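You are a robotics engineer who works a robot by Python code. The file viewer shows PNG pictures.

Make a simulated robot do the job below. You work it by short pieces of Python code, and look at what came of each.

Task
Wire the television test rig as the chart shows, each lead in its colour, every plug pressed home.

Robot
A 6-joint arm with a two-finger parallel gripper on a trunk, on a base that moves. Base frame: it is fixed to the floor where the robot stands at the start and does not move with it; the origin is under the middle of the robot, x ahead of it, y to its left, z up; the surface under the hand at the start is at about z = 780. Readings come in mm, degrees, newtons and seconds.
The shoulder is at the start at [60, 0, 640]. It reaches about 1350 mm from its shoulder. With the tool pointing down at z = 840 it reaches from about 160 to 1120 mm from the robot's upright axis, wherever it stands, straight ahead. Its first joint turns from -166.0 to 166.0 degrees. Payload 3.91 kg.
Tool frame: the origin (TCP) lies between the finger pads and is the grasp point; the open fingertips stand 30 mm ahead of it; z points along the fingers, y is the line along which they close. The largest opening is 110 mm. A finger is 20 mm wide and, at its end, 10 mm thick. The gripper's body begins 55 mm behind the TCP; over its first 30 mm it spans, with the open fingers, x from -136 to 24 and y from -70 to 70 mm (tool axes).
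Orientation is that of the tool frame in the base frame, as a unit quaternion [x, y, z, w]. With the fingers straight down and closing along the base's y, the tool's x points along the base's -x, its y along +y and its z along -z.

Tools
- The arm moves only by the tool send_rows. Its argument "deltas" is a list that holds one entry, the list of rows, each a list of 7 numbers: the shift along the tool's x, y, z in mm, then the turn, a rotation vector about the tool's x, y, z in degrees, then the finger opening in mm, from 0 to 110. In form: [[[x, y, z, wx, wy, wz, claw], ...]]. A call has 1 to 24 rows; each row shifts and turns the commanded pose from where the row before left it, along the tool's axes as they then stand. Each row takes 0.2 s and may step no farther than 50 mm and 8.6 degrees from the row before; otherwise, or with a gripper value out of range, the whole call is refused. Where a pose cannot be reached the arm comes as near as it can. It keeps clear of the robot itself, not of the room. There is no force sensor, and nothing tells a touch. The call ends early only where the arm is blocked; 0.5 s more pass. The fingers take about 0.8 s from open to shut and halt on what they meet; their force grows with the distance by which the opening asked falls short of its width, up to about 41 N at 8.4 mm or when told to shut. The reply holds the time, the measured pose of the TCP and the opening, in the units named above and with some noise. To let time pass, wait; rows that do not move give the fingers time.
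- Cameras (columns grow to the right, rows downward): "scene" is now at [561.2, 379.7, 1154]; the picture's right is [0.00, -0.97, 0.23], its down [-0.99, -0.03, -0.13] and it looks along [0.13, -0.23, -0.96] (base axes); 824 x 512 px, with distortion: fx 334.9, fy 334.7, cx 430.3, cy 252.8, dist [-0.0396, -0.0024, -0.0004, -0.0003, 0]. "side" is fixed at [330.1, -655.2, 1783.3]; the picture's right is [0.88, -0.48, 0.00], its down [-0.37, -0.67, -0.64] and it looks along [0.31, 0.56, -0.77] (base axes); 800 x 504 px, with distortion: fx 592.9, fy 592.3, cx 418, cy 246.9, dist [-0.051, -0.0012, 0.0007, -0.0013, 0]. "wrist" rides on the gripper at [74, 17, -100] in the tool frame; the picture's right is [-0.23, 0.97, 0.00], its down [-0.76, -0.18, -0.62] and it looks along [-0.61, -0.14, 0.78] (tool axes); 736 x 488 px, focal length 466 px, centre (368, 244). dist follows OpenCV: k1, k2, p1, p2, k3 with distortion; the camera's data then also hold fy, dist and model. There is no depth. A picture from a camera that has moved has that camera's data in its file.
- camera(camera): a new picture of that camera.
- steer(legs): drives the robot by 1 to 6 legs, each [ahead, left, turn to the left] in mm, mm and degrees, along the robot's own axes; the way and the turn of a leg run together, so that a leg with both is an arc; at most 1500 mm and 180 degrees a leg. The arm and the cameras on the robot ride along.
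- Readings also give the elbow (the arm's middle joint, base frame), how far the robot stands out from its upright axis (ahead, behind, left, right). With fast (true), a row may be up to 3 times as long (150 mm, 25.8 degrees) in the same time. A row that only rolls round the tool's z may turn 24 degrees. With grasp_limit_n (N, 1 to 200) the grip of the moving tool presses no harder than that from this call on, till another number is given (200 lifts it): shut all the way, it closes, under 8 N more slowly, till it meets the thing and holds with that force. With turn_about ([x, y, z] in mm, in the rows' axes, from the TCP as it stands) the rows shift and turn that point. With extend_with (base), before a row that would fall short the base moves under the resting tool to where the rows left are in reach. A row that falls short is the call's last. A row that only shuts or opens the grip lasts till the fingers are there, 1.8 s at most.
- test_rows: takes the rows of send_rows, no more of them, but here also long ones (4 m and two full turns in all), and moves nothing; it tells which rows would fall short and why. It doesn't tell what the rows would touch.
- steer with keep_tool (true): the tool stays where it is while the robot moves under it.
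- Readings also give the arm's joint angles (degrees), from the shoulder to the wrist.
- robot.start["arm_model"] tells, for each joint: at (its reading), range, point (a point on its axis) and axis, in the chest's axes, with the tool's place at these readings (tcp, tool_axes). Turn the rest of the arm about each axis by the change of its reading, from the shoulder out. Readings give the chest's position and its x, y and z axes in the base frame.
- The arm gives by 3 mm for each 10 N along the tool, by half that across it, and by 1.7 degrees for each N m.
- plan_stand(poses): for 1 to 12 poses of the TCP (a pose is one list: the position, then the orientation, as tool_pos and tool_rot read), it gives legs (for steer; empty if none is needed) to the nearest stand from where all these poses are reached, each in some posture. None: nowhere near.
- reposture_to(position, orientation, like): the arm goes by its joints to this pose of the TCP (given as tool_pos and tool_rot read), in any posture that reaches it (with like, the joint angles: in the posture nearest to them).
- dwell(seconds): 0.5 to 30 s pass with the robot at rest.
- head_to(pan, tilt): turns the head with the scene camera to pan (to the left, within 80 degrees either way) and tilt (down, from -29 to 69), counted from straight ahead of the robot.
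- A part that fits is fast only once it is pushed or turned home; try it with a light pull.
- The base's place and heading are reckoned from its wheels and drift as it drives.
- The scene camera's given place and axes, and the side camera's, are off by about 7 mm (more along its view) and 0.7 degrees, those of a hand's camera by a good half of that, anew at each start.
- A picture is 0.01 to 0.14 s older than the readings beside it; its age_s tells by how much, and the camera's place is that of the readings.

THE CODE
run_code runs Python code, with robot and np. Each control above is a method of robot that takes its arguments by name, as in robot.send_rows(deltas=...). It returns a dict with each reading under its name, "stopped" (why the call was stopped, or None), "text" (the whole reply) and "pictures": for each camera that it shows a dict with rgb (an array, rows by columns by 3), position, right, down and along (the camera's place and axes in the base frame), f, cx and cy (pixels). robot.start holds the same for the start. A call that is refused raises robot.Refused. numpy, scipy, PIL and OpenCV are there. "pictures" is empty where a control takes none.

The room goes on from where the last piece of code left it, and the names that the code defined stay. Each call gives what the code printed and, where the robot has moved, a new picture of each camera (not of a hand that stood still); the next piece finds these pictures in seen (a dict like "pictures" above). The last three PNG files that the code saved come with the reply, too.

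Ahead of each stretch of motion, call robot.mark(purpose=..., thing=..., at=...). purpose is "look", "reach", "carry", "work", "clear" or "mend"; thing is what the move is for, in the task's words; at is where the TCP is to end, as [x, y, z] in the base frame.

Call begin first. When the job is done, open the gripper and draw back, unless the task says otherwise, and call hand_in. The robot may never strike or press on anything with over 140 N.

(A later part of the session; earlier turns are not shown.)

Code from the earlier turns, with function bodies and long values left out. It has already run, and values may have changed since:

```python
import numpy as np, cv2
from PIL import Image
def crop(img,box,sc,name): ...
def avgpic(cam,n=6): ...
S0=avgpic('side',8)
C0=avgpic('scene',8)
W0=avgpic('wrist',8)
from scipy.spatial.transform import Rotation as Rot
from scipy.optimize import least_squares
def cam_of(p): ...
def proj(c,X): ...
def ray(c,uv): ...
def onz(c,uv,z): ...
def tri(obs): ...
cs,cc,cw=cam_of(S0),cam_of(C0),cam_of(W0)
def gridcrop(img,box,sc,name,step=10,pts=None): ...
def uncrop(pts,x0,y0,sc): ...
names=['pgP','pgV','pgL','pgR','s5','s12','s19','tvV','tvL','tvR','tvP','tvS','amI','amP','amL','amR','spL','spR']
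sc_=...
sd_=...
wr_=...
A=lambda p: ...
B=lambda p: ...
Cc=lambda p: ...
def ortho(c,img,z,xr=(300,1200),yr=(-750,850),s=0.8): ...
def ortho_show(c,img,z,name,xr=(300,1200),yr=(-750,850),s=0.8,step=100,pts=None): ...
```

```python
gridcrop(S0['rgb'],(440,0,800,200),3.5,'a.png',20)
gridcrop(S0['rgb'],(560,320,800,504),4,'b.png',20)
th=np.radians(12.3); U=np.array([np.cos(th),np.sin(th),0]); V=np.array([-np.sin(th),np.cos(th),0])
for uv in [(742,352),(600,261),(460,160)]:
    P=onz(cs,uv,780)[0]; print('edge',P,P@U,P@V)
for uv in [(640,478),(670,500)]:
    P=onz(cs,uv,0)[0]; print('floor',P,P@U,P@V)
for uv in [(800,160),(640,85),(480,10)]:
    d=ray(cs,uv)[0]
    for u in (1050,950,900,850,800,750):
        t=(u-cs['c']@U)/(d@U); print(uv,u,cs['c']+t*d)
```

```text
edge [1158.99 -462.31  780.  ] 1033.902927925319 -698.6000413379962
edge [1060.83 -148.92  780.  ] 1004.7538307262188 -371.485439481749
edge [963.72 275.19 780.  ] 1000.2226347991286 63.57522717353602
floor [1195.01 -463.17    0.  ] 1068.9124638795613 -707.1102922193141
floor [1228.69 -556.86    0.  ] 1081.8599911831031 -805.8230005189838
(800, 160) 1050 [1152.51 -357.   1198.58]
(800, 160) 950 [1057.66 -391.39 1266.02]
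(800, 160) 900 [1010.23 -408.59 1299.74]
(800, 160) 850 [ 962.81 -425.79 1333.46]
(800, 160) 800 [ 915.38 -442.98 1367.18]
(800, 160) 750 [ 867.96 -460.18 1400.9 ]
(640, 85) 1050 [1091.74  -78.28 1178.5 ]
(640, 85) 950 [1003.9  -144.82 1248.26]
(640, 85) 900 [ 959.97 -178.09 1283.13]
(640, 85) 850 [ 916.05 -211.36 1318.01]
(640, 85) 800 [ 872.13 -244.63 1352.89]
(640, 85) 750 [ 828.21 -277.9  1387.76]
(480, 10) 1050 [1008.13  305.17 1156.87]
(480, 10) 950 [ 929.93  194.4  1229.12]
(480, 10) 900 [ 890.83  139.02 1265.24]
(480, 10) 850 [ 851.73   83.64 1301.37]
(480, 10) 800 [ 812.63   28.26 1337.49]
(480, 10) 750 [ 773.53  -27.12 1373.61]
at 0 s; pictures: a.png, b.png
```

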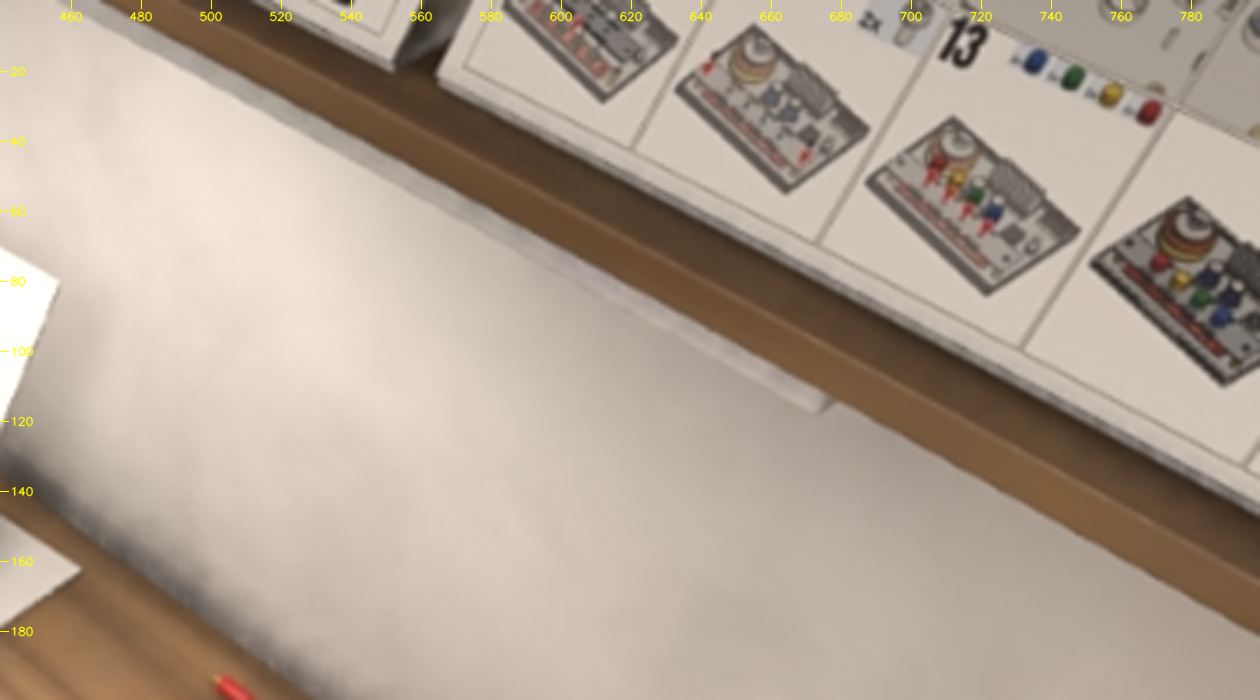

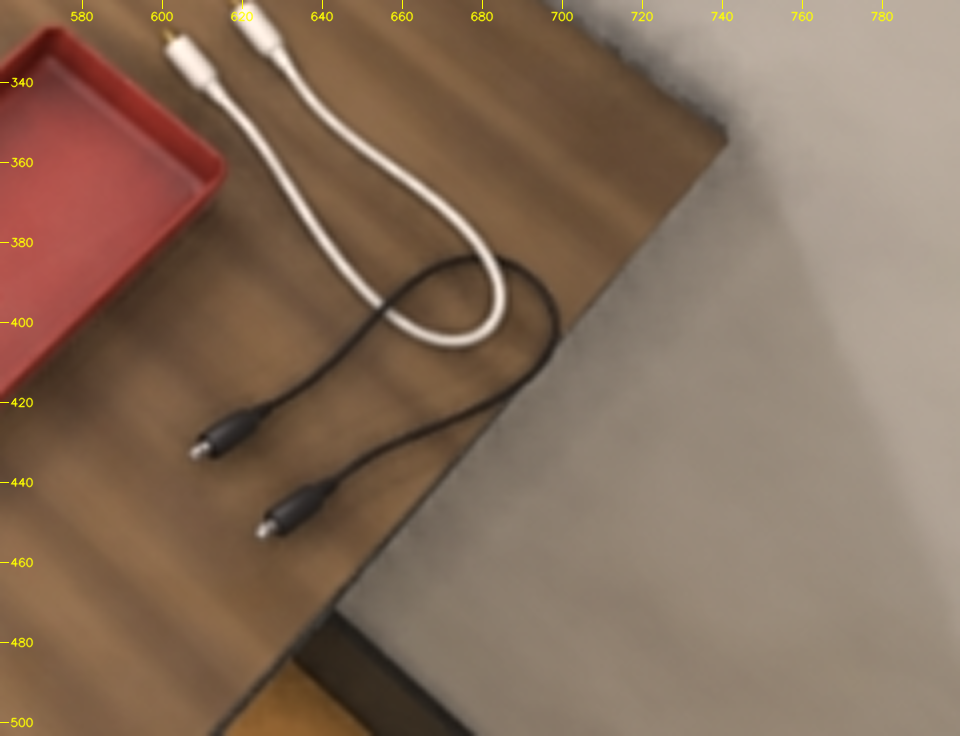

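```python
robot.mark(purpose="look",thing="the fingers, where a plug will be held",at=[439.5,401.8,1115.6])
r=robot.head_to(pan=0,tilt=55)
print(r['text'])
def pose_of(r): return np.array(r['tool_pos'],float),Rot.from_quat(r['tool_rot']).as_matrix()
p,R=pose_of(r)
C1=avgpic('scene',4); S1=avgpic('side',6)
c=cam_of(C1); print(R.T@(c['c']-p)); print(R.T@c['R'])
gridcrop(S1['rgb'],(130,0,310,130),6,'a.png')
```

```text
t: 1.4
tool_pos: [439.7, 401.9, 1115.3]
tool_rot: [0.0, 1.0, -0.002, -0.001]
width: 110.0
joint angles: [-46.8, -3.8, 0.0, 89.5, 0.0, 94.4, 46.8]
elbow: [66.9, 7.1, 1234.8]
robot x, y, heading: [-0.2, 4.6, 0.1]
stands out: [549.0, 305.0, 472.0, 305.0]
chest position: [61.6, -1.0, 639.0]
chest axes: [[1.0, 0.0, -0.0021], [0.0, 1.0, -0.0013], [0.0021, 0.0013, 1.0]]
head pan, tilt: [-5.4, 29.6]
cut short: leg 1
[-56.84  -9.73 -32.48]
[[ 0.    0.87  0.49]
 [-1.    0.05 -0.08]
 [-0.09 -0.49  0.87]]
at 1 s; pictures: scene, wrist, side, a.png
```

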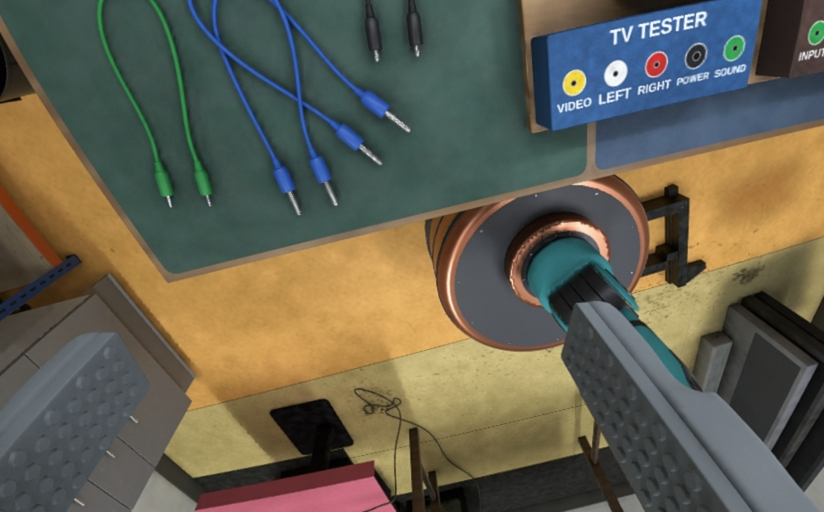

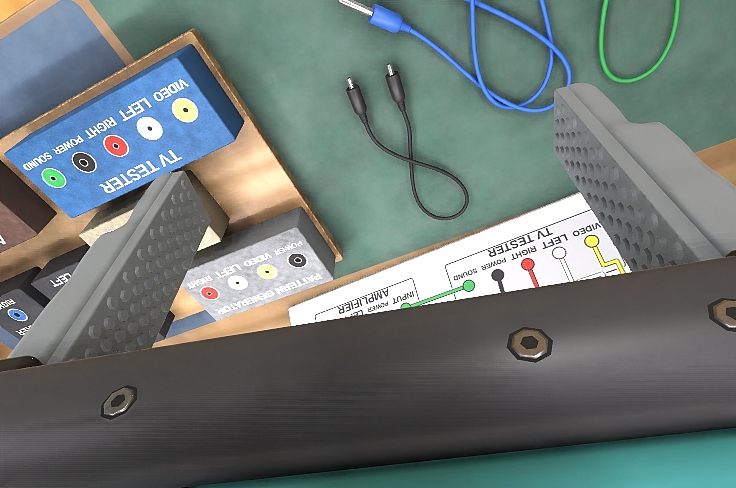

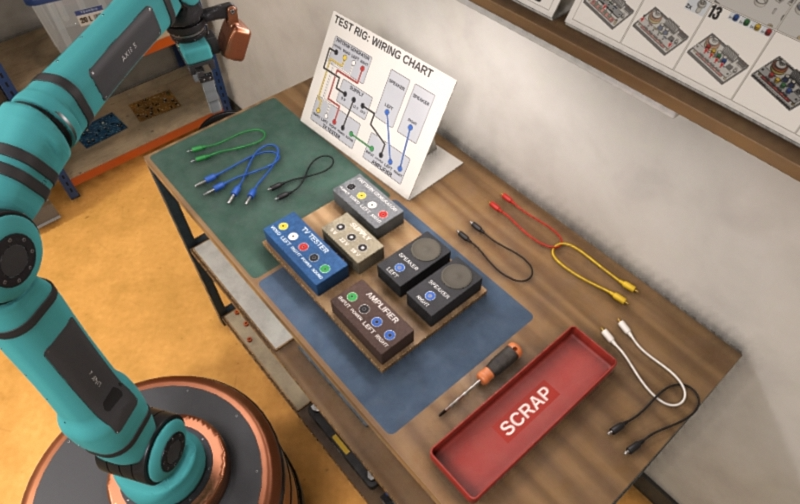

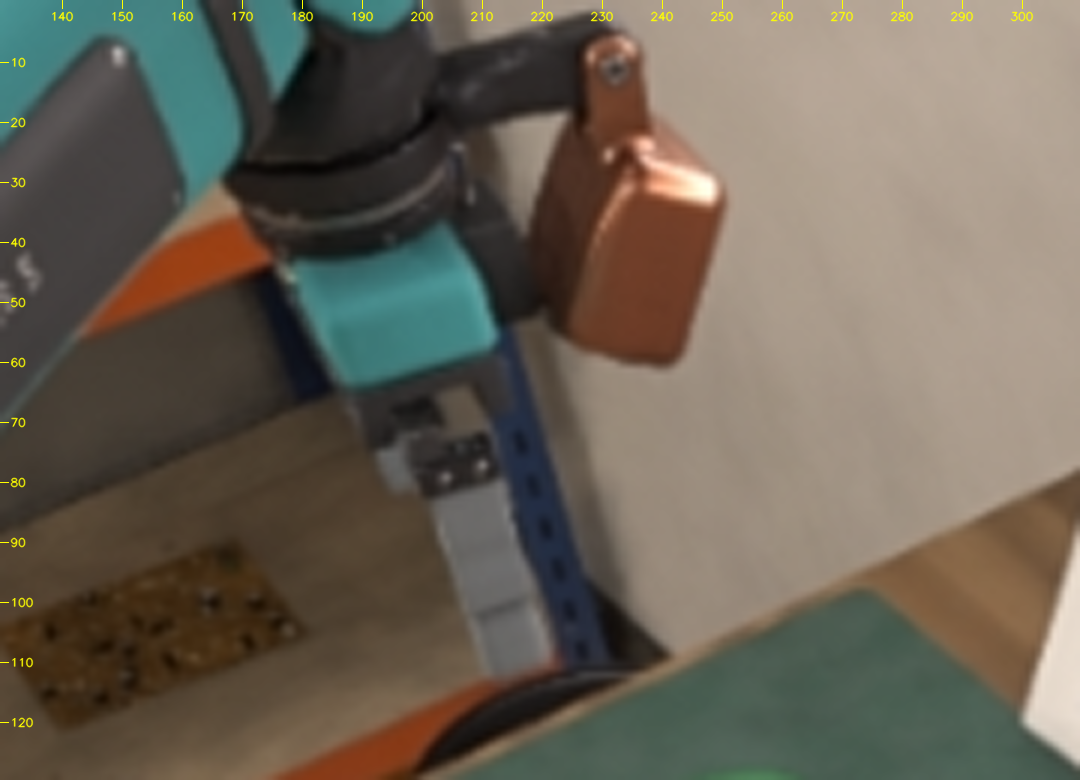

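```python
W1=avgpic('wrist',6)
c1=cam_of(C1); w1=cam_of(W1)
tips=np.array([[sx*10,sy*55,z] for sy in(-1,1) for sx in(-1,1) for z in (30,10)],float)
Pt=p+tips@R.T
print(proj(c1,Pt)); print(proj(w1,Pt))
a=gridcrop(C1['rgb'],(0,310,170,512),4,None,20,proj(c1,Pt)); b=gridcrop(C1['rgb'],(540,280,780,482),4,None,20,proj(c1,Pt))
Image.fromarray(np.hstack([a,b])).save('a.png')
a=gridcrop(W1['rgb'],(60,150,240,350),4,None,20,proj(w1,Pt)); b=gridcrop(W1['rgb'],(530,70,730,270),4,None,20,proj(w1,Pt))
Image.fromarray(np.hstack([a,b])).save('b.png')
gridcrop(C1['rgb'],(130,0,480,300),3.5,'c.png',20)
```

```text
[[591.46 285.34]
 [642.69 344.45]
 [573.79 345.21]
 [613.74 409.42]
 [117.05 310.53]
 [ 43.23 381.59]
 [153.5  372.32]
 [ 98.7  447.41]]
[[223.15 230.5 ]
 [207.98 268.38]
 [197.55 182.45]
 [178.07 218.19]
 [545.52 167.13]
 [566.68 201.9 ]
 [545.83 108.02]
 [569.17 138.61]]
at 1 s; pictures: a.png, b.png, c.png
```

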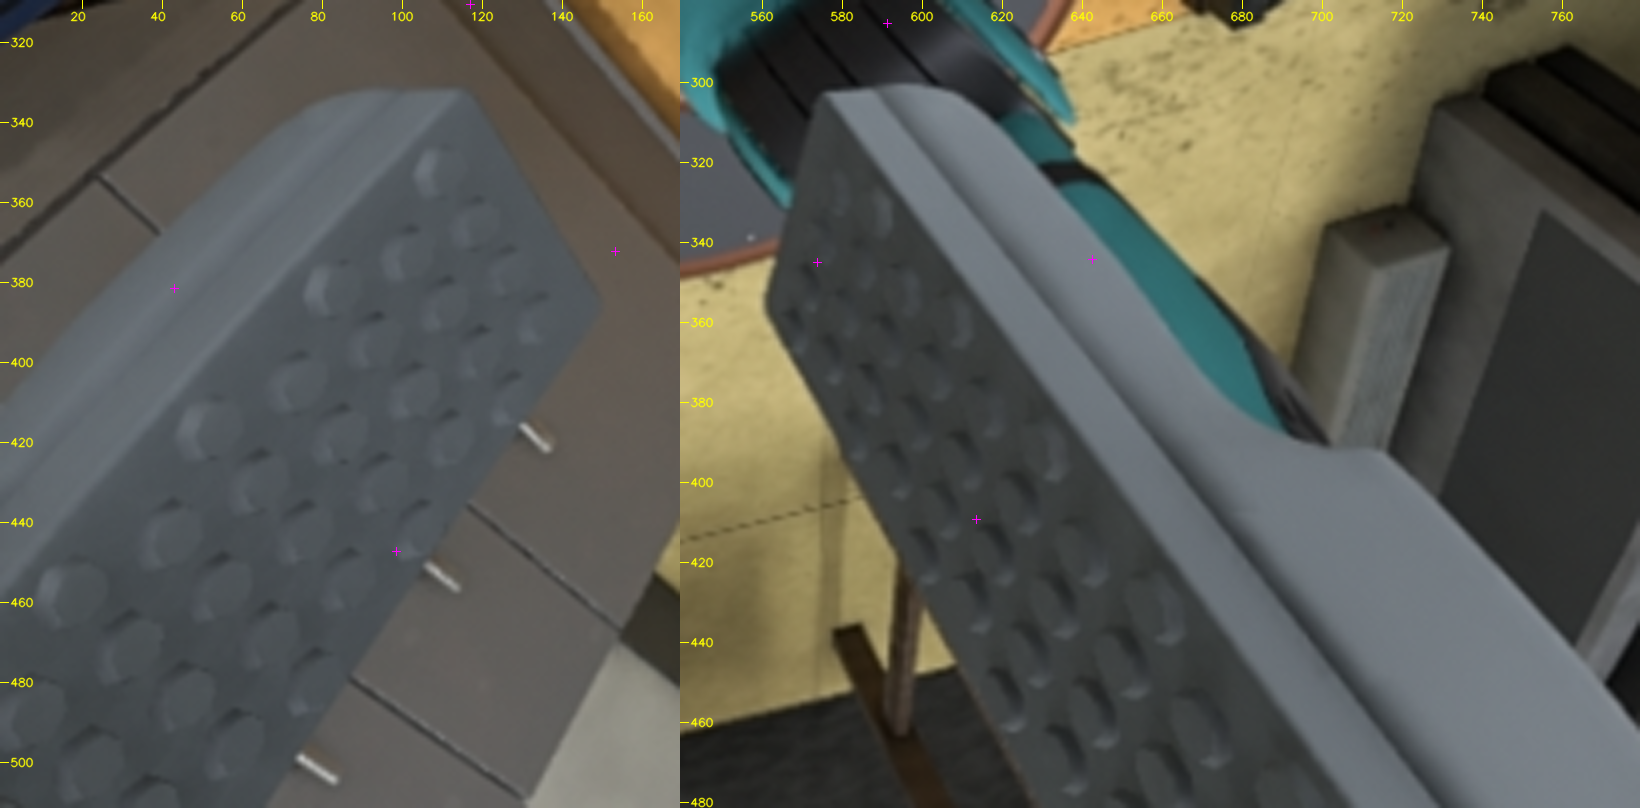

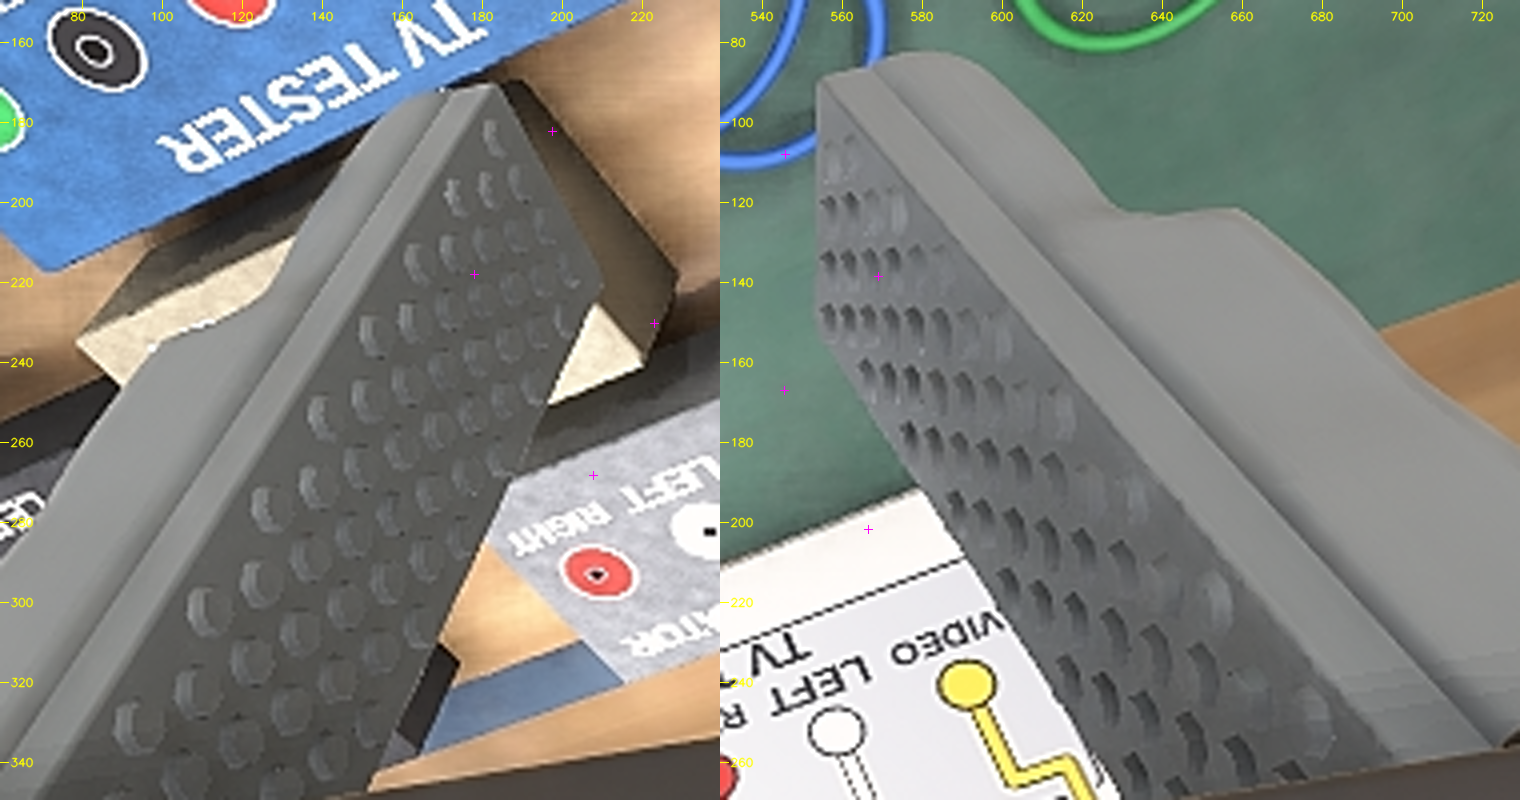

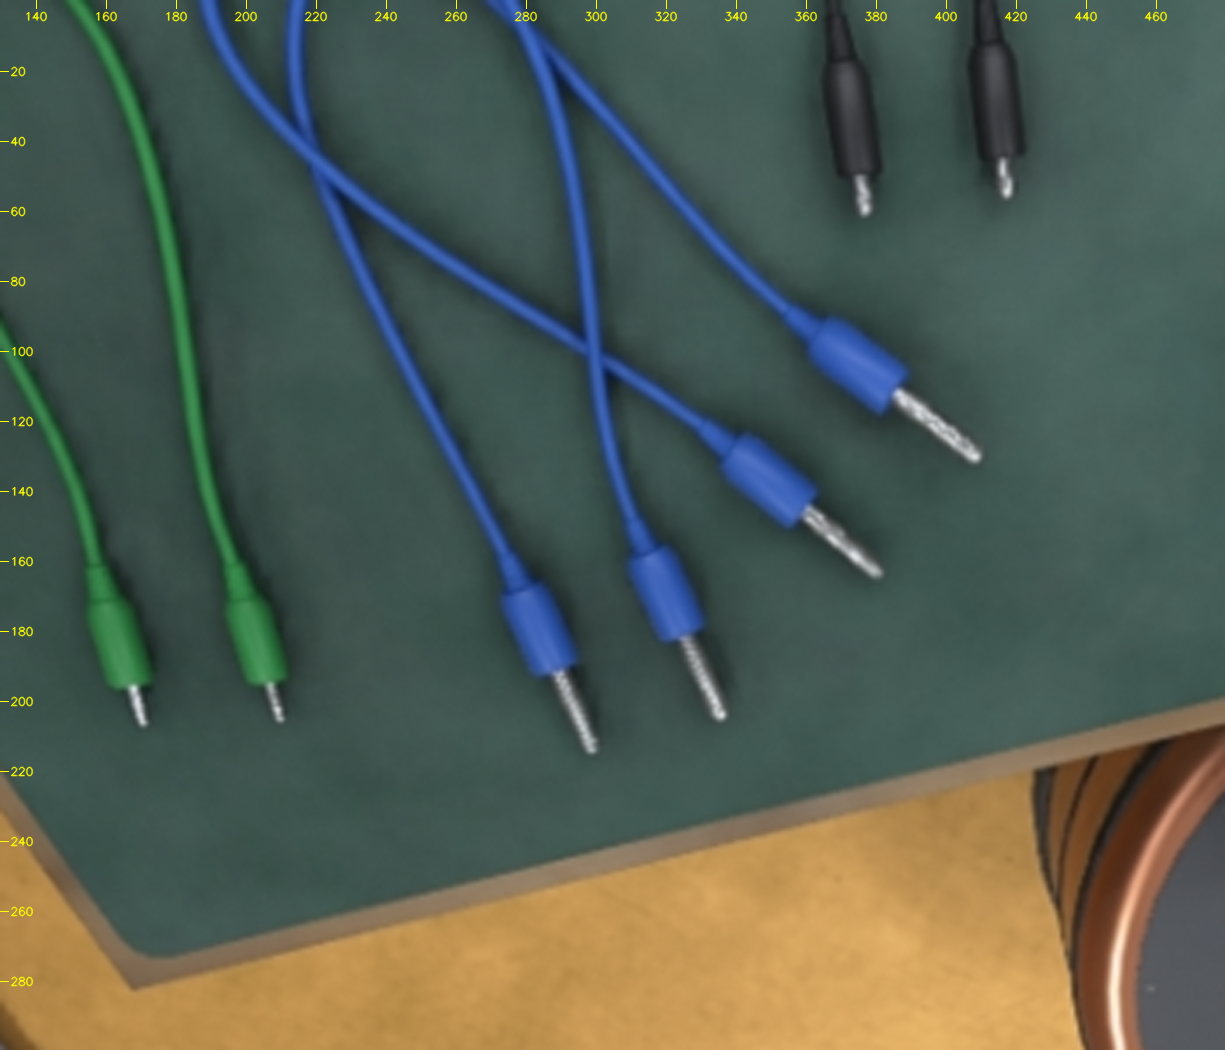

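```python
from scipy.optimize import minimize
from scipy.ndimage import map_coordinates
def ring_center(c,img,X0,rmax=13.5,rmin=4.5,z=None):
    X0=np.array(X0,float); f=img.astype(np.float32)
    rs=np.arange(rmin,rmax,0.5); an=np.linspace(0,2*np.pi,48,endpoint=False)
    off=np.c_[np.outer(rs,np.cos(an)).ravel(),np.outer(rs,np.sin(an)).ravel(),np.zeros(len(rs)*48)]
    def samp(d):
        uv=proj(c,X0+np.r_[d,0]+off)
        return np.stack([map_coordinates(f[...,k],[uv[:,1],uv[:,0]],order=1,mode='nearest') for k in range(3)],-1).reshape(len(rs),48,3)
    def res(d):
        s=samp(d); return (s-s.mean(1,keepdims=True)).ravel()
    o=least_squares(res,[0.01,0.01],diff_step=None,x_scale=1,jac=lambda d:np.stack([(res(d+e)-res(d-e))/.4 for e in np.eye(2)*.2],1),loss='soft_l1',f_scale=15)
    X=X0+np.r_[o.x,0]
    return proj(c,X)[0],X,np.sqrt(np.mean(o.fun**2))
def ring_px(c,img,uv,z=832):
    return ring_center(c,img,onz(c,uv,z)[0])[0]
VIEWS=[]
def addview(cam,pic,obs,tobs=None,tool=None,w=0.25):
    VIEWS.append(dict(cam=cam,c=cam_of(pic),obs=obs,tobs=tobs or {},tool=tool,w=w,pic=pic))
oC0={n:ring_px(cc,C0['rgb'],sc_[n]) for n in names}
oS0={n:ring_px(cs,S0['rgb'],sd_[n]) for n in names}
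oW0={n:ring_px(cw,W0['rgb'],wr_[n]) for n in wr_}
oC1={n:ring_px(c1,C1['rgb'],uv) for n,uv in dict(tvV=(574,82),tvL=(616,73),tvR=(657,64),tvP=(696,56),tvS=(735,48)).items()}
for o,o0 in((oC0,sc_),(oS0,sd_),(oW0,wr_)): print(np.array([o[n]-o0[n] for n in o]).T)
print(oC1)
D=lambda p:uncrop([p],130,0,3.5)[0]
oC0.update(k1=A((908,561)),k2=A((1020,545)),b4=A((989,751)),b3=A((892,858)),b2=A((715,1018)))
oW0.update(k1=B((205,191)),k2=B((86,232)))
oS0.update(k1=Cc((765,596)),k2=Cc((808,656)),b4=Cc((636,684)),b3=Cc((530,681)),b2=Cc((380,630)),b1=Cc((329,577)),g1=Cc((279,371)),g2=Cc((303,431)))
oC1.update(k1=D((866,215)),k2=D((1007,198)),b4=D((980,459)),b3=D((880,575)),b2=D((722,720)),b1=D((593,752)),g1=D((144,725)),g2=D((280,722)))
p0,R0=pose_of(robot.start)
addview('scene',C0,oC0); addview('side',S0,oS0,w=.2); addview('wrist',W0,oW0)
addview('scene',C1,oC1,{(-1,1):(115.6,332.1),(1,1):(150.4,385.1),(-1,-1):(575.4,302.6),(1,-1):(560.9,355.4)},(p,R,110.))
addview('wrist',W1,{},{(1,-1):(182.9,170.6),(-1,-1):(210.6,220.9),(1,1):(554.1,89.4),(-1,1):(554.1,150.1)},(p,R,110.))
CORR={k:np.zeros(6) for k in('scene','side','wrist')}
def corrected(c,cor):
    d=dict(c); d['R']=c['R']@Rot.from_rotvec(np.radians(cor[3:])).as_matrix(); d['c']=c['c']+c['R']@cor[:3]; return d
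PTS={}
def BA(verbose=True):
    global FING
    pn=sorted({n for v in VIEWS for n in v['obs']}); pn=[n for n in pn if sum(n in v['obs'] for v in VIEWS)>=2]
    for n in pn:
        if n not in PTS: PTS[n]=tri([(corrected(v['c'],CORR[v['cam']]),v['obs'][n]) for v in VIEWS if n in v['obs']])[0]
    cams=['scene','side','wrist']; nv=len(VIEWS)
    x0=np.r_[np.concatenate([CORR[k] for k in cams]),10,0,30,832,0,0,np.zeros(6*nv),np.concatenate([PTS[n] for n in pn])]
    def res(x,det=False):
        out=[];P=dict(zip(pn,x[24+6*nv:].reshape(-1,3))); hx,dw,zt=x[18:21]; dd=[]
        for i,k in enumerate(cams):
            s=.6 if k=='wrist' else 1
            out.append(x[6*i:6*i+6]/(s*np.array([4,4,7,.5,.5,.5])))
        out.append([(hx-10)/.5,dw/.3,(zt-30)/.5,x[22]/.003,x[23]/.003])
        out.append([(P[n][2]-x[21]-x[22]*(P[n][0]-600)-x[23]*(P[n][1]-70))/.15 for n in names if n in P])
        for j,v in enumerate(VIEWS):
            i=cams.index(v['cam']); e=x[24+6*j:30+6*j]
            out.append(e/(np.array([.25,.25,.25,.06,.06,.06])*(0.05 if v['cam']=='side' else 1)))
            c_=corrected(v['c'],x[6*i:6*i+6]); c=corrected(c_,e)
            ns=[n for n in v['obs'] if n in P]
            if ns:
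                r=proj(c,[P[n] for n in ns])-np.array([v['obs'][n] for n in ns])
                out.append((r/np.array([v['w'] if n in names else 0.8 for n in ns])[:,None]).ravel()); dd.append((j,v['cam'],np.sqrt((r**2).mean()),e))
            if v['tobs']:
                tp,tR,w=v['tool']
                r=proj(c_,[tp+tR@np.array([sx*hx,sy*(w/2+dw),zt]) for sx,sy in v['tobs']])-np.array(list(v['tobs'].values()))
                out.append(r.ravel()/.8); dd.append((j,'fing',r.ravel()))
        return dd if det else np.concatenate([np.ravel(o) for o in out])
    o=least_squares(res,x0,loss='soft_l1',f_scale=2.5)
    x=o.x
    for i,k in enumerate(cams): CORR[k]=x[6*i:6*i+6].copy()
    PTS.update(dict(zip(pn,x[24+6*nv:].reshape(-1,3).copy()))); FING=x[18:21]
    if verbose:
        sd=np.sqrt(np.diag(np.linalg.inv(o.jac.T@o.jac)))
        for i,k in enumerate(cams): print(k,CORR[k],'+-',sd[6*i:6*i+6])
        print('fing',x[18:21],'plane',x[21],x[22]*1000,x[23]*1000,'+-',sd[21],'cost',o.cost)
        for d in res(x,True): print(*d)
        for k,n in enumerate(pn): print(n,PTS[n],sd[24+6*nv+3*k:27+6*nv+3*k])
BA()
```

```text
[[ 0.04  0.07 -0.05 -0.09  0.17 -0.24  0.13  0.31  0.1  -0.1   0.1  -0.13  0.23  0.16  0.23  0.05 -0.04 -0.03]
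 [ 0.19 -0.02 -0.13  0.12  0.04  0.22  0.18  0.08 -0.05  0.08  0.11  0.04  0.02 -0.04  0.03  0.19 -0.06 -0.02]]
[[ 0.01 -0.03  0.05  0.09 -0.11 -0.06 -0.11  0.07 -0.07 -0.09 -0.46 -0.04  0.09 -0.11 -0.2  -0.14  0.12  0.36]
 [-0.02 -0.   -0.09 -0.02  0.3   0.2   0.07  0.13  0.22  0.15  0.09 -0.03  0.08  0.14  0.    0.02 -0.09 -0.15]]
[[-0.16  0.11  0.15  0.19  0.3  -0.43 -0.03  0.24  0.58  0.06]
 [ 0.42  0.32 -0.    0.1   0.22  0.23  0.14 -0.13  0.02 -0.09]]
{'tvV': array([573.97,  82.52]), 'tvL': array([615.36,  73.12]), 'tvR': array([656.  ,  64.14]), 'tvP': array([695.59,  55.73]), 'tvS': array([733.75,  47.88])}
scene [ 2.99 -4.05 -3.18  0.17  0.06  0.36] +- [0.28 0.38 0.54 0.17 0.11 0.07]
side [-0.7  -2.81  1.04  0.01  0.11  0.19] +- [2.79 3.16 4.51 0.15 0.12 0.13]
wrist [ 2.28  2.73  8.02 -0.17 -0.39  0.01] +- [0.39 0.52 0.75 0.14 0.13 0.09]
fing [ 9.48  0.39 29.69] plane 837.1698942482809 1.0843675010757015 1.004102665318289 +- 1.4040918388305057 cost 14.216619360739369
0 scene 0.08559196479180314 [ 0.1   0.12  0.17 -0.03  0.    0.02]
1 side 0.08704063379154435 [-0. -0.  0.  0.  0.  0.]
2 wrist 0.07571524061828365 [ 0.06  0.02 -0.1  -0.01 -0.01 -0.01]
3 scene 0.11194173821826033 [-0.05 -0.08 -0.11  0.04  0.   -0.04]
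3 fing [ 0.35 -1.11 -0.5   0.54 -0.06 -0.11  0.09  0.62]
4 fing [ 0.56  0.49 -0.29 -1.12  0.17 -0.   -0.59  0.44]
amI [540.67  -8.66 837.02] [1.05 1.52 1.43]
amL [556.79 -83.49 836.96] [1.15 1.79 1.48]
amP [548.75 -46.06 836.98] [1.1  1.65 1.46]
amR [ 564.84 -120.89  836.93] [1.2  1.92 1.51]
b1 [356.42 501.67 790.38] [1.56 1.65 3.5 ]
b2 [366.08 459.46 792.66] [1.46 1.03 2.91]
b3 [409.53 406.4  789.6 ] [1.22 0.81 2.85]
b4 [444.28 375.29 797.94] [1.06 0.74 2.74]
g1 [371.98 637.26 789.21] [1.74 3.48 4.61]
g2 [370.56 596.2  788.3 ] [1.66 2.8  4.25]
k1 [506.12 403.33 790.49] [0.92 0.66 2.24]
k2 [510.02 365.73 788.99] [0.94 0.67 2.23]
pgL [684.18 194.68 837.38] [1.22 0.93 1.42]
pgP [668.01 269.64 837.43] [1.14 0.71 1.41]
pgR [692.21 157.25 837.36] [1.26 1.05 1.43]
pgV [676.13 232.25 837.43] [1.18 0.81 1.41]
s12 [604.22 131.18 837.23] [1.03 1.1  1.39]
s19 [612.24  93.83 837.21] [1.08 1.22 1.4 ]
s5 [596.16 168.64 837.28] [0.99 0.97 1.38]
spL [655.15  10.03 837.19] [1.26 1.54 1.46]
spR [674.58 -80.34 837.11] [1.36 1.84 1.53]
tvL [497.38 193.47 837.19] [0.8  0.84 1.35]
tvP [513.45 118.42 837.12] [0.87 1.08 1.37]
tvR [505.43 155.96 837.15] [0.83 0.95 1.36]
tvS [521.56  80.96 837.11] [0.91 1.21 1.38]
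tvV [489.33 230.91 837.21] [0.77 0.72 1.34]
at 1 s; pictures: none, as the robot has not moved
```

```python
csC=corrected(cs,CORR['side'])
def in_frame(c,F): # camera c expressed in frame of camera F
    d=dict(c); d['R']=F['R'].T@c['R']; d['c']=F['R'].T@(c['c']-F['c']); return d
E=lambda q:uncrop([q],130,0,6)[0]
for nm,a,b in [('outfront',(843,268),(680,362)),('infront',(748,316),(580,345)),('outback',(770,105),(722,200)),('inback',(690,150),(630,160))]:
    X,e=tri([(in_frame(csC,cc),E(a)),(in_frame(csC,c1),E(b))]); print(nm,X,e,'tool',R.T@(c1['c']+c1['R']@X-p))
def boxpts(lo,hi): return np.array([[x,y,z] for x in(lo[0],hi[0]) for y in(lo[1],hi[1]) for z in(lo[2],hi[2])],float)
EDG=[(0,1),(2,3),(4,5),(6,7),(0,2),(1,3),(4,6),(5,7),(0,4),(1,5),(2,6),(3,7)]
def overlay(img,c,box,sc,boxes,name=None,step=20):
    im=gridcrop(img,box,sc,None,step); x0,y0=max(int(box[0]),0),max(int(box[1]),0)
    for P in boxes:
        uv=((proj(c,P)-[x0,y0]+.5)*sc-.5).round().astype(int)
        for i,j in EDG: cv2.line(im,tuple(map(int,uv[i])),tuple(map(int,uv[j])),(0,255,0),1,cv2.LINE_AA)
    if name: Image.fromarray(im).save(name)
    return im
hb=boxpts((-35,-20,-72),(35,20,-2))
gb=[p+boxpts((-24,-55,-110),(24,55,-55))@R.T,p+boxpts((-10,-65,-30),(10,-55,30))@R.T]
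a=overlay(S0['rgb'],csC,(160,0,290,125),6,[cc['c']+hb@cc['R'].T]+gb); b=overlay(S1['rgb'],csC,(160,0,290,125),6,[c1['c']+hb@c1['R'].T]+gb)
Image.fromarray(np.hstack([a,b])).save('a.png')
AM=robot.start['arm_model']; CH=np.array(robot.start['chest position']); CHR=np.array(robot.start['chest axes']).T
JI=[0,1,3,4,5,6]
def fk(q,pts=False):
    Rm=np.eye(3); t=np.zeros(3); P=[]
    for k,j in enumerate(JI):
        a=np.array(AM['axis'][j]); a=a/np.linalg.norm(a); o=np.array(AM['point'][j])
        P.append(CH+CHR@(Rm@o+t))
        Rj=cv2.Rodrigues(a*np.radians(q[k]-AM['at'][j]))[0]
        t=Rm@(o-Rj@o)+t; Rm=Rm@Rj
    pp=CH+CHR@(Rm@np.array(AM['tcp'])+t); RR=CHR@Rm@np.array(AM['tool_axes']).T
    return (pp,RR,np.array(P)) if pts else (pp,RR)
QLIM=np.array([AM['range'][j] for j in JI])
def ik(pp,RR,q0):
    def res(q):
        a,b=fk(q); return np.r_[a-pp,300*cv2.Rodrigues(b@RR.T)[0].ravel()]
    o=least_squares(res,q0,method='lm'); return o.x,np.linalg.norm(o.fun)
qof=lambda r:np.array(r['joint angles'])[JI]
print(fk(qof(r),True))
```

```text
outfront [ 25.2  -15.92 -17.83] [[-0.1, -0.2], [-0.0, 0.2]] tool [-79.48 -34.12 -42.42]
infront [ 32.23  18.59 -18.61] [[-0.1, -0.2], [-0.0, 0.2]] tool [-49.85 -39.48 -60.71]
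outback [ 27.56 -13.91 -72.28] [[0.0, 0.0], [0.0, -0.0]] tool [-104.61  -32.01  -90.78]
inback [ 19.36  13.15 -71.02] [[-1.1, -2.0], [-0.2, 2.2]] tool [ -80.46  -22.71 -102.23]
(array([ 435.92,  398.14, 1116.43]), array([[-1.,  0., -0.],
       [ 0.,  1., -0.],
       [ 0., -0., -1.]]), array([[  60.29,   -1.79,  489.7 ],
       [  60.2 ,   -1.8 ,  639.7 ],
       [  64.86,    3.2 , 1234.19],
       [ 182.06,  127.91, 1293.47],
       [ 436.09,  398.43, 1321.43],
       [ 435.99,  398.33, 1251.43]]))
at 1 s; pictures: a.png
```

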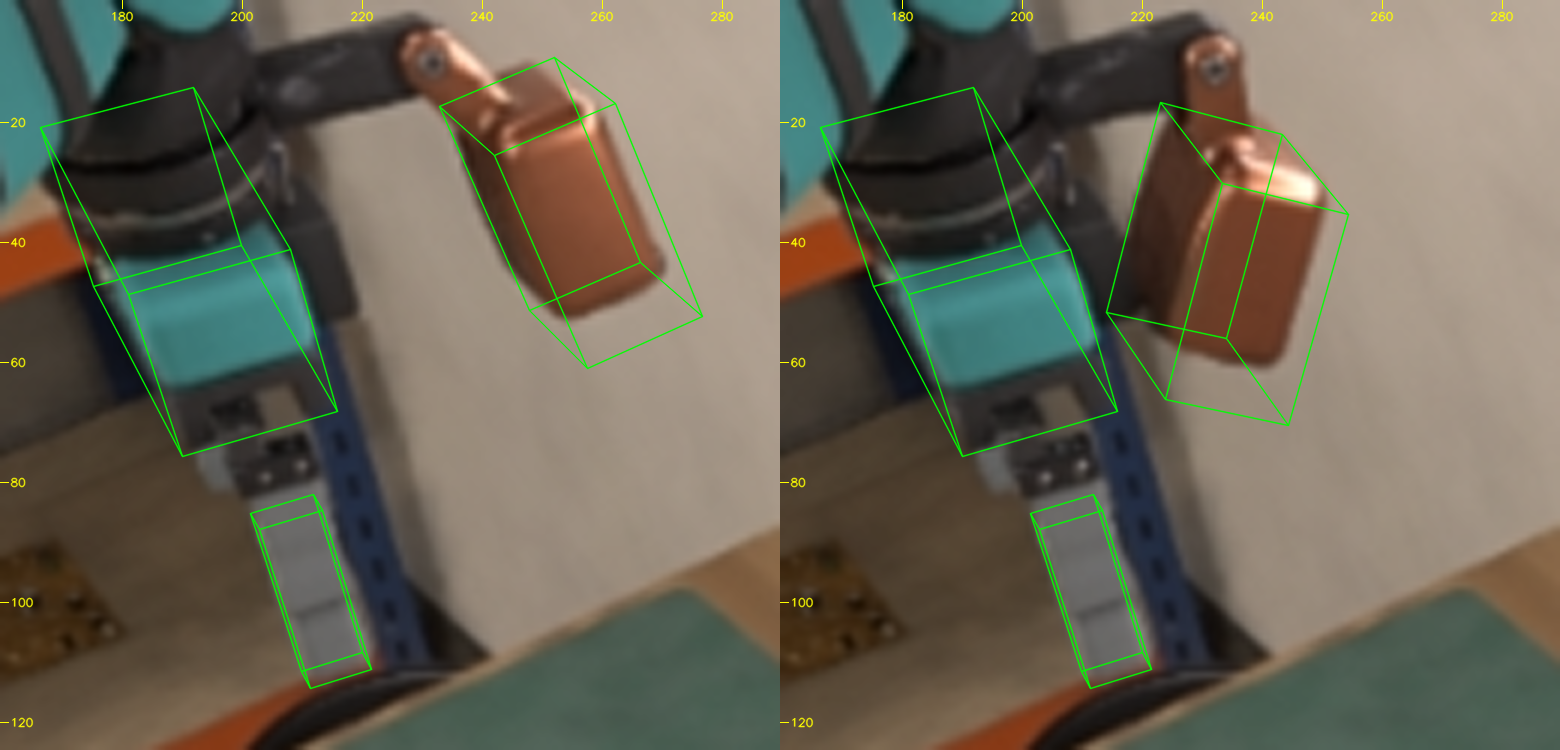

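```python
ex=PTS['amR']-PTS['tvV']; th=np.arctan2(ex[1],ex[0])+np.pi/2; print(np.degrees(th))
U=np.array([np.cos(th),np.sin(th),0]); V=np.array([-np.sin(th),np.cos(th),0]); Z=np.array([0,0,1.])
uv_=lambda P:np.array([np.dot(P,U),np.dot(P,V),P[2]])
W=lambda u,v,z:u*U+v*V+z*Z
for n in names: print(n,uv_(PTS[n]))
def dirv(az): return np.array([np.cos(np.radians(az)),np.sin(np.radians(az)),0])
def Rtool(az,pitch):
    # az: heading of plug when lying / side of hand when upright; pitch = +b at grasp (head side low), -a at insertion
    d=dirv(az); s,c=np.sin(np.radians(pitch)),np.cos(np.radians(pitch))
    z=-c*Z+s*d; x=c*d+s*Z
    return np.array([x,np.cross(z,x),z]).T
TH=np.degrees(th); FRONT=180+TH; LEFT=90+TH; RIGHT=270+TH
G0=np.array([-5,0,26.5]); q0=qof(r)
def chk(P,az,pitch,q=q0):
    Rm=Rtool(az,pitch); qq=q.copy()
    p0_,R0_=fk(q); rv=Rot.from_matrix(Rm@R0_.T).as_rotvec()
    for t in np.linspace(0,1,8)[1:]:
        qq,e=ik(p0_+(P-Rm@G0-p0_)*t,Rot.from_rotvec(rv*t).as_matrix()@R0_,qq)
    return np.round(qq),round(e,1),bool(np.all((qq>=QLIM[:,0])&(qq<=QLIM[:,1])))
for n in ['tvV','tvP','tvS','amI','amR']:
    for a in(53,60,65): print(n,a,*chk(PTS[n]+17*Z,FRONT,-a))
for n,az in [('spL',FRONT),('spR',FRONT+30),('spL',RIGHT),('s19',FRONT),('s19',RIGHT),('s12',LEFT),('s5',LEFT),('pgR',LEFT),('pgP',LEFT)]: print(n,az,*chk(PTS[n]+17*Z,az,-53))
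for n,P,az in [('b2',(410,472,790),190),('k2',(535,367,790),180),('k5',(840,-459,790),180),('w1',(992,-305,790),92),('r2',(950,95,790),100),('y2',(1031,-245,790),280),('g2',(400,598,790),180)]: print(n,*chk(np.array(P,float),az,37))
ccC=corrected(cc,CORR['scene'])
def plen(c,pts,z=786): P=onz(c,pts,z); return np.linalg.norm(np.diff(P,axis=0),axis=1).sum()
AA=lambda L:uncrop(L,20,170,3)
print('green',plen(ccC,AA([(118,865),(130,760),(122,660),(109,550),(120,460),(160,392),(228,364),(285,388),(314,450),(314,540),(290,660),(262,780),(255,865)])))
print('blueA',plen(ccC,AA([(533,855),(495,700),(468,570),(462,490),(480,425),(520,380),(580,363),(630,385),(662,440),(672,530),(660,680),(657,760),(665,818)])))
print('blueB',plen(ccC,AA([(745,730),(660,672),(550,600),(470,535),(425,480),(410,420),(435,368),(500,344),(570,365),(660,430),(760,550),(838,635)])))
print('black1',plen(ccC,AA([(900,430),(897,370),(912,270),(924,165),(910,95),(880,58),(835,46),(790,65),(769,115),(790,175),(850,235),(912,272),(980,325),(1003,370),(1010,418)])))
SS=lambda L:uncrop(L,440,170,3.5)
print('red',plen(csC,SS([(260,120),(320,165),(385,200),(425,240),(420,265),(380,268),(330,245),(270,190),(215,145)])))
print('yel',plen(csC,SS([(640,393),(560,335),(480,275),(430,258),(400,272),(400,305),(450,355),(530,400),(600,432)])))
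print('white',plen(csC,SS([(665,575),(700,625),(780,685),(845,745),(857,790),(840,820),(800,823),(750,790),(690,715),(645,645),(608,605)])))
print('black2',plen(csC,SS([(155,218),(210,262),(280,298),(318,335),(318,372),(285,388),(235,378),(185,335),(140,280),(103,248)])))
print('black3',plen(csC,SS([(652,885),(710,840),(770,785),(830,752),(880,765),(905,805),(890,855),(835,890),(760,915),(710,950)])))
```

```text
12.114524596182237
pgP [709.72 123.44 837.43]
pgV [709.81  85.18 837.43]
pgL [709.8   46.76 837.38]
pgR [709.8    8.47 837.36]
s5 [618.28  39.77 837.28]
s12 [618.3    1.45 837.23]
s19 [618.29 -36.75 837.21]
tvV [526.89 123.07 837.21]
tvL [526.91  84.77 837.19]
tvR [526.9   46.41 837.15]
tvP [526.87   8.03 837.12]
tvS [526.93 -30.3  837.11]
amI [ 526.81 -121.94  837.02]
amP [ 526.86 -160.2   836.98]
amL [ 526.87 -198.49  836.96]
amR [ 526.89 -236.74  836.93]
spL [ 642.67 -127.69  837.19]
spR [ 642.7  -220.12  837.11]
tvV 53 [-38. -24. 141. -60.  24.  74.] 0.0 True
tvV 60 [-40. -24. 144. -83.  24.  97.] 0.0 True
tvV 65 [-40. -24. 146. -99.  26. 113.] 0.0 True
tvP 53 [-17. -27. 143. -18.  12.  21.] 0.0 True
tvP 60 [-17. -28. 146. -68.   5.  70.] 0.0 True
tvP 65 [ -17.  -28.  148. -140.    7.  142.] 0.0 False
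tvS 53 [ -9. -27. 143.  13.  11. -15.] 0.0 True
tvS 60 [ -9. -28. 146.  60.   3. -62.] 0.0 True
tvS 65 [ -9. -28. 149. -31.  -6.  30.] 0.0 False
amI 53 [  9. -25. 142.  55.  20. -67.] 0.0 True
amI 60 [ 10. -25. 145.  83.  19. -94.] 0.0 True
amI 65 [  11.  -25.  147.  103.   21. -114.] 0.0 False
amR 53 [ 26. -18. 138.  66.  33. -88.] 0.0 True
amR 60 [  28.  -18.  140.   83.   34. -104.] 0.0 True
amR 65 [  29.  -18.  142.   94.   37. -115.] 0.0 True
spL 192.11452459618224 [  4. -12. 133.  60.  15. -69.] 0.0 True
spR 222.11452459618224 [  23.   -2.  123.   65.   53. -104.] 0.0 True
spL 282.11452459618226 [  15.   11.  108.   45.   92. -129.] 0.0 True
s19 192.11452459618224 [ -9. -17. 136.  21.   8. -23.] 0.0 True
s19 282.11452459618226 [   8.    5.  115.   49.   87. -126.] 0.0 True
s12 102.11452459618224 [-32.   5. 115. -49.  86. 126.] 0.0 True
s5 102.11452459618224 [-36.   6. 114. -47.  88. 127.] 0.0 True
pgR 102.11452459618224 [-30.  13. 105. -50.  86. 123.] 0.0 True
pgP 102.11452459618224 [-39.  17.  99. -46.  93. 127.] 0.0 True
b2 [-46.  14. 105.  21.  92.  31.] 0.0 True
k2 [-31.  16. 102.  18.  94.  27.] 0.0 True
k5 [ 27.  48.  49. -17. 116. -30.] 0.0 False
w1 [ 25.  50.  45.  33. 101.  65.] 0.0 True
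r2 [ 2. 35. 72. 36. 83. 70.] 0.0 True
y2 [  7.  39.  65. -38.  69. -94.] 0.0 True
g2 [-52.  21.  95.  28.  89.  45.] 0.0 True
green 335.2042834362976
blueA 337.161990627003
blueB 339.7932778556625
black1 336.19710475718847
red 334.33948575777305
yel 351.3955346950636
white 352.64535813280446
black2 344.92731507673227
black3 333.09600093897836
at 1 s; pictures: none, as the robot has not moved
```

```python
Q=lambda L:uncrop(L,410,120,3.5)
def uvz(P): return np.array([uv_(x) for x in np.atleast_2d(P)])
for nm,L in dict(pg=[(76,153),(524,102),(580,328),(131,409)],su=[(386,421),(716,357),(766,555),(440,643)],tv=[(208,766),(756,617),(812,851),(272,1042)],am=[(864,580),(1165,498),(1215,696),(917,807)],sl=[(712,84),(866,66),(962,422),(808,461)],sr=[(898,62),(1034,48),(1130,383),(998,416)]).items():
    print(nm,uvz(onz(ccC,Q(L),837.2))[:,:2].round(1).tolist())
wC=corrected(cw,CORR['wrist'])
F=lambda q:uncrop([q],0,0,2.5)[0]; Sx=lambda q:uncrop([q],170,110,3.5)[0]
def t2(nm,o): X,e=tri(o); print(nm,uv_(X),e)
t2('pg bottom',[(ccC,Q([(96,428)])[0]),(wC,F((755,516)))])
t2('board FL',[(ccC,Q([(208,1028)])[0]),(wC,F((482,72))),(csC,Sx((324,460)))])
t2('board BL',[(ccC,Q([(27,179)])[0]),(wC,F((857,646)))])
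t2('chart BR',[(ccC,uncrop([(1222,316)],0,0,2.5)[0]),(wC,F((721,771))),(csC,Sx((838,314)))])
t2('chart BL',[(ccC,uncrop([(272,470)],0,0,2.5)[0]),(csC,Sx((458,36)))])
T5=lambda q:uncrop([q],290,0,5)[0]
t2('chart 5V',[(ccC,uncrop([(445,66)],0,0,2.5)[0]),(csC,T5((275,468)))])
t2('chart 19V',[(ccC,uncrop([(674,46)],0,0,2.5)[0]),(csC,T5((363,526)))])
for v in (41,45,50):
    d=ray(csC,T5((833,401)))[0]; print('chart TR',uv_(csC['c']+d*(v-csC['c']@V)/(d@V)))
G=lambda q:uncrop([q],520,0,4)[0]; S4=lambda q:uncrop([q],440,170,3.5)[0]
t2('tray rim a',[(ccC,G((941,381))),(csC,S4((467,549)))])
t2('tray rim b',[(ccC,G((1088,380))),(csC,S4((618,672)))])
t2('mat corner',[(ccC,Q([(1272,783)])[0]),(csC,(393.5,432.5))])
for nm,a,b in [('k3',G((235,417)),S4((61,212))),('k4',G((206,311)),S4((106,180))),('r2',G((103,115)),S4((173,110))),('w1',G((880,215)),S4((624,520))),('w2',G((895,305)),S4((565,553))),('k5',G((1189,630)),S4((588,925)))]: t2(nm,[(ccC,a),(csC,b)])
print('screwdriver',uvz(onz(csC,SS([(268,608),(150,738),(0,858)]),795)))
print('tray',uvz(onz(csC,[(433,452),(473,500)],815)))
print('k2',onz(wC,[B((86,232)),B((95,258)),B((124,343))],789),onz(ccC,[A((1020,545)),A((1018,519)),A((1012,445))],789))
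```

```text
pg [[751.3, 144.3], [751.0, -13.1], [672.9, -12.0], [673.0, 144.8]]
su [[655.3, 65.3], [654.9, -62.5], [586.7, -62.0], [586.0, 64.8]]
tv [[568.8, 145.3], [567.9, -51.7], [490.0, -51.2], [490.2, 144.3]]
am [[569.9, -100.2], [567.7, -257.5], [490.3, -256.5], [491.6, -98.6]]
sl [[750.1, -92.3], [750.7, -165.9], [614.4, -163.5], [613.8, -89.5]]
sr [[751.0, -182.4], [751.1, -257.3], [613.8, -255.6], [613.5, -181.8]]
pg bottom [674.07 144.84 797.74] [[-0.0, -0.0], [-0.0, 0.0]]
board FL [482.3  151.16 795.42] [[-0.9, 0.3], [-0.6, 1.5], [-0.2, 0.2]]
board BL [760.85 148.56 793.18] [[-0.2, -0.0], [-0.2, 0.0]]
chart BR [811.83  41.32 787.15] [[-0.1, -1.1], [-0.1, 0.2], [-0.5, 0.5]]
chart BL [789.23 461.04 786.1 ] [[0.0, -0.5], [-0.2, 0.1]]
chart 5V [860.25 339.48 903.48] [[-0.1, -0.3], [-0.0, 0.1]]
chart 19V [863.56 272.42 903.99] [[-0.1, -0.4], [-0.1, 0.1]]
chart TR [ 948.02   41.   1056.59]
chart TR [ 952.09   45.   1052.7 ]
chart TR [ 957.18   50.   1047.84]
tray rim a [ 816.44 -444.27  811.57] [[-0.5, 1.6], [0.9, -0.9]]
tray rim b [ 814.77 -547.38  813.63] [[-0.3, 1.0], [0.6, -0.7]]
mat corner [ 422.55 -367.9   782.45] [[0.2, -1.8], [-1.5, 0.6]]
k3 [ 830.95 -103.44  788.78] [[-0.0, 0.2], [0.1, -0.1]]
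k4 [ 871.34 -103.16  789.64] [[-0.0, 0.1], [0.0, -0.0]]
r2 [951.43 -85.82 787.08] [[-0.0, 0.1], [0.0, -0.1]]
w1 [ 910.78 -486.12  790.54] [[-0.1, 0.4], [0.2, -0.3]]
w2 [ 867.79 -477.11  789.39] [[-0.0, 0.2], [0.1, -0.1]]
k5 [ 702.56 -620.85  788.99] [[-0.1, 0.4], [0.3, -0.3]]
screwdriver [[ 712.28 -391.87  795.  ]
 [ 608.11 -404.49  795.  ]
 [ 504.12 -401.7   795.  ]]
tray [[ 445.14 -449.02  815.  ]
 [ 440.6  -548.52  815.  ]]
k2 [[509.96 365.88 789.  ]
 [518.21 366.53 789.  ]
 [546.57 368.62 789.  ]] [[510.42 366.07 789.  ]
 [519.4  366.91 789.  ]
 [545.16 369.48 789.  ]]
at 1 s; pictures: none, as the robot has not moved
```

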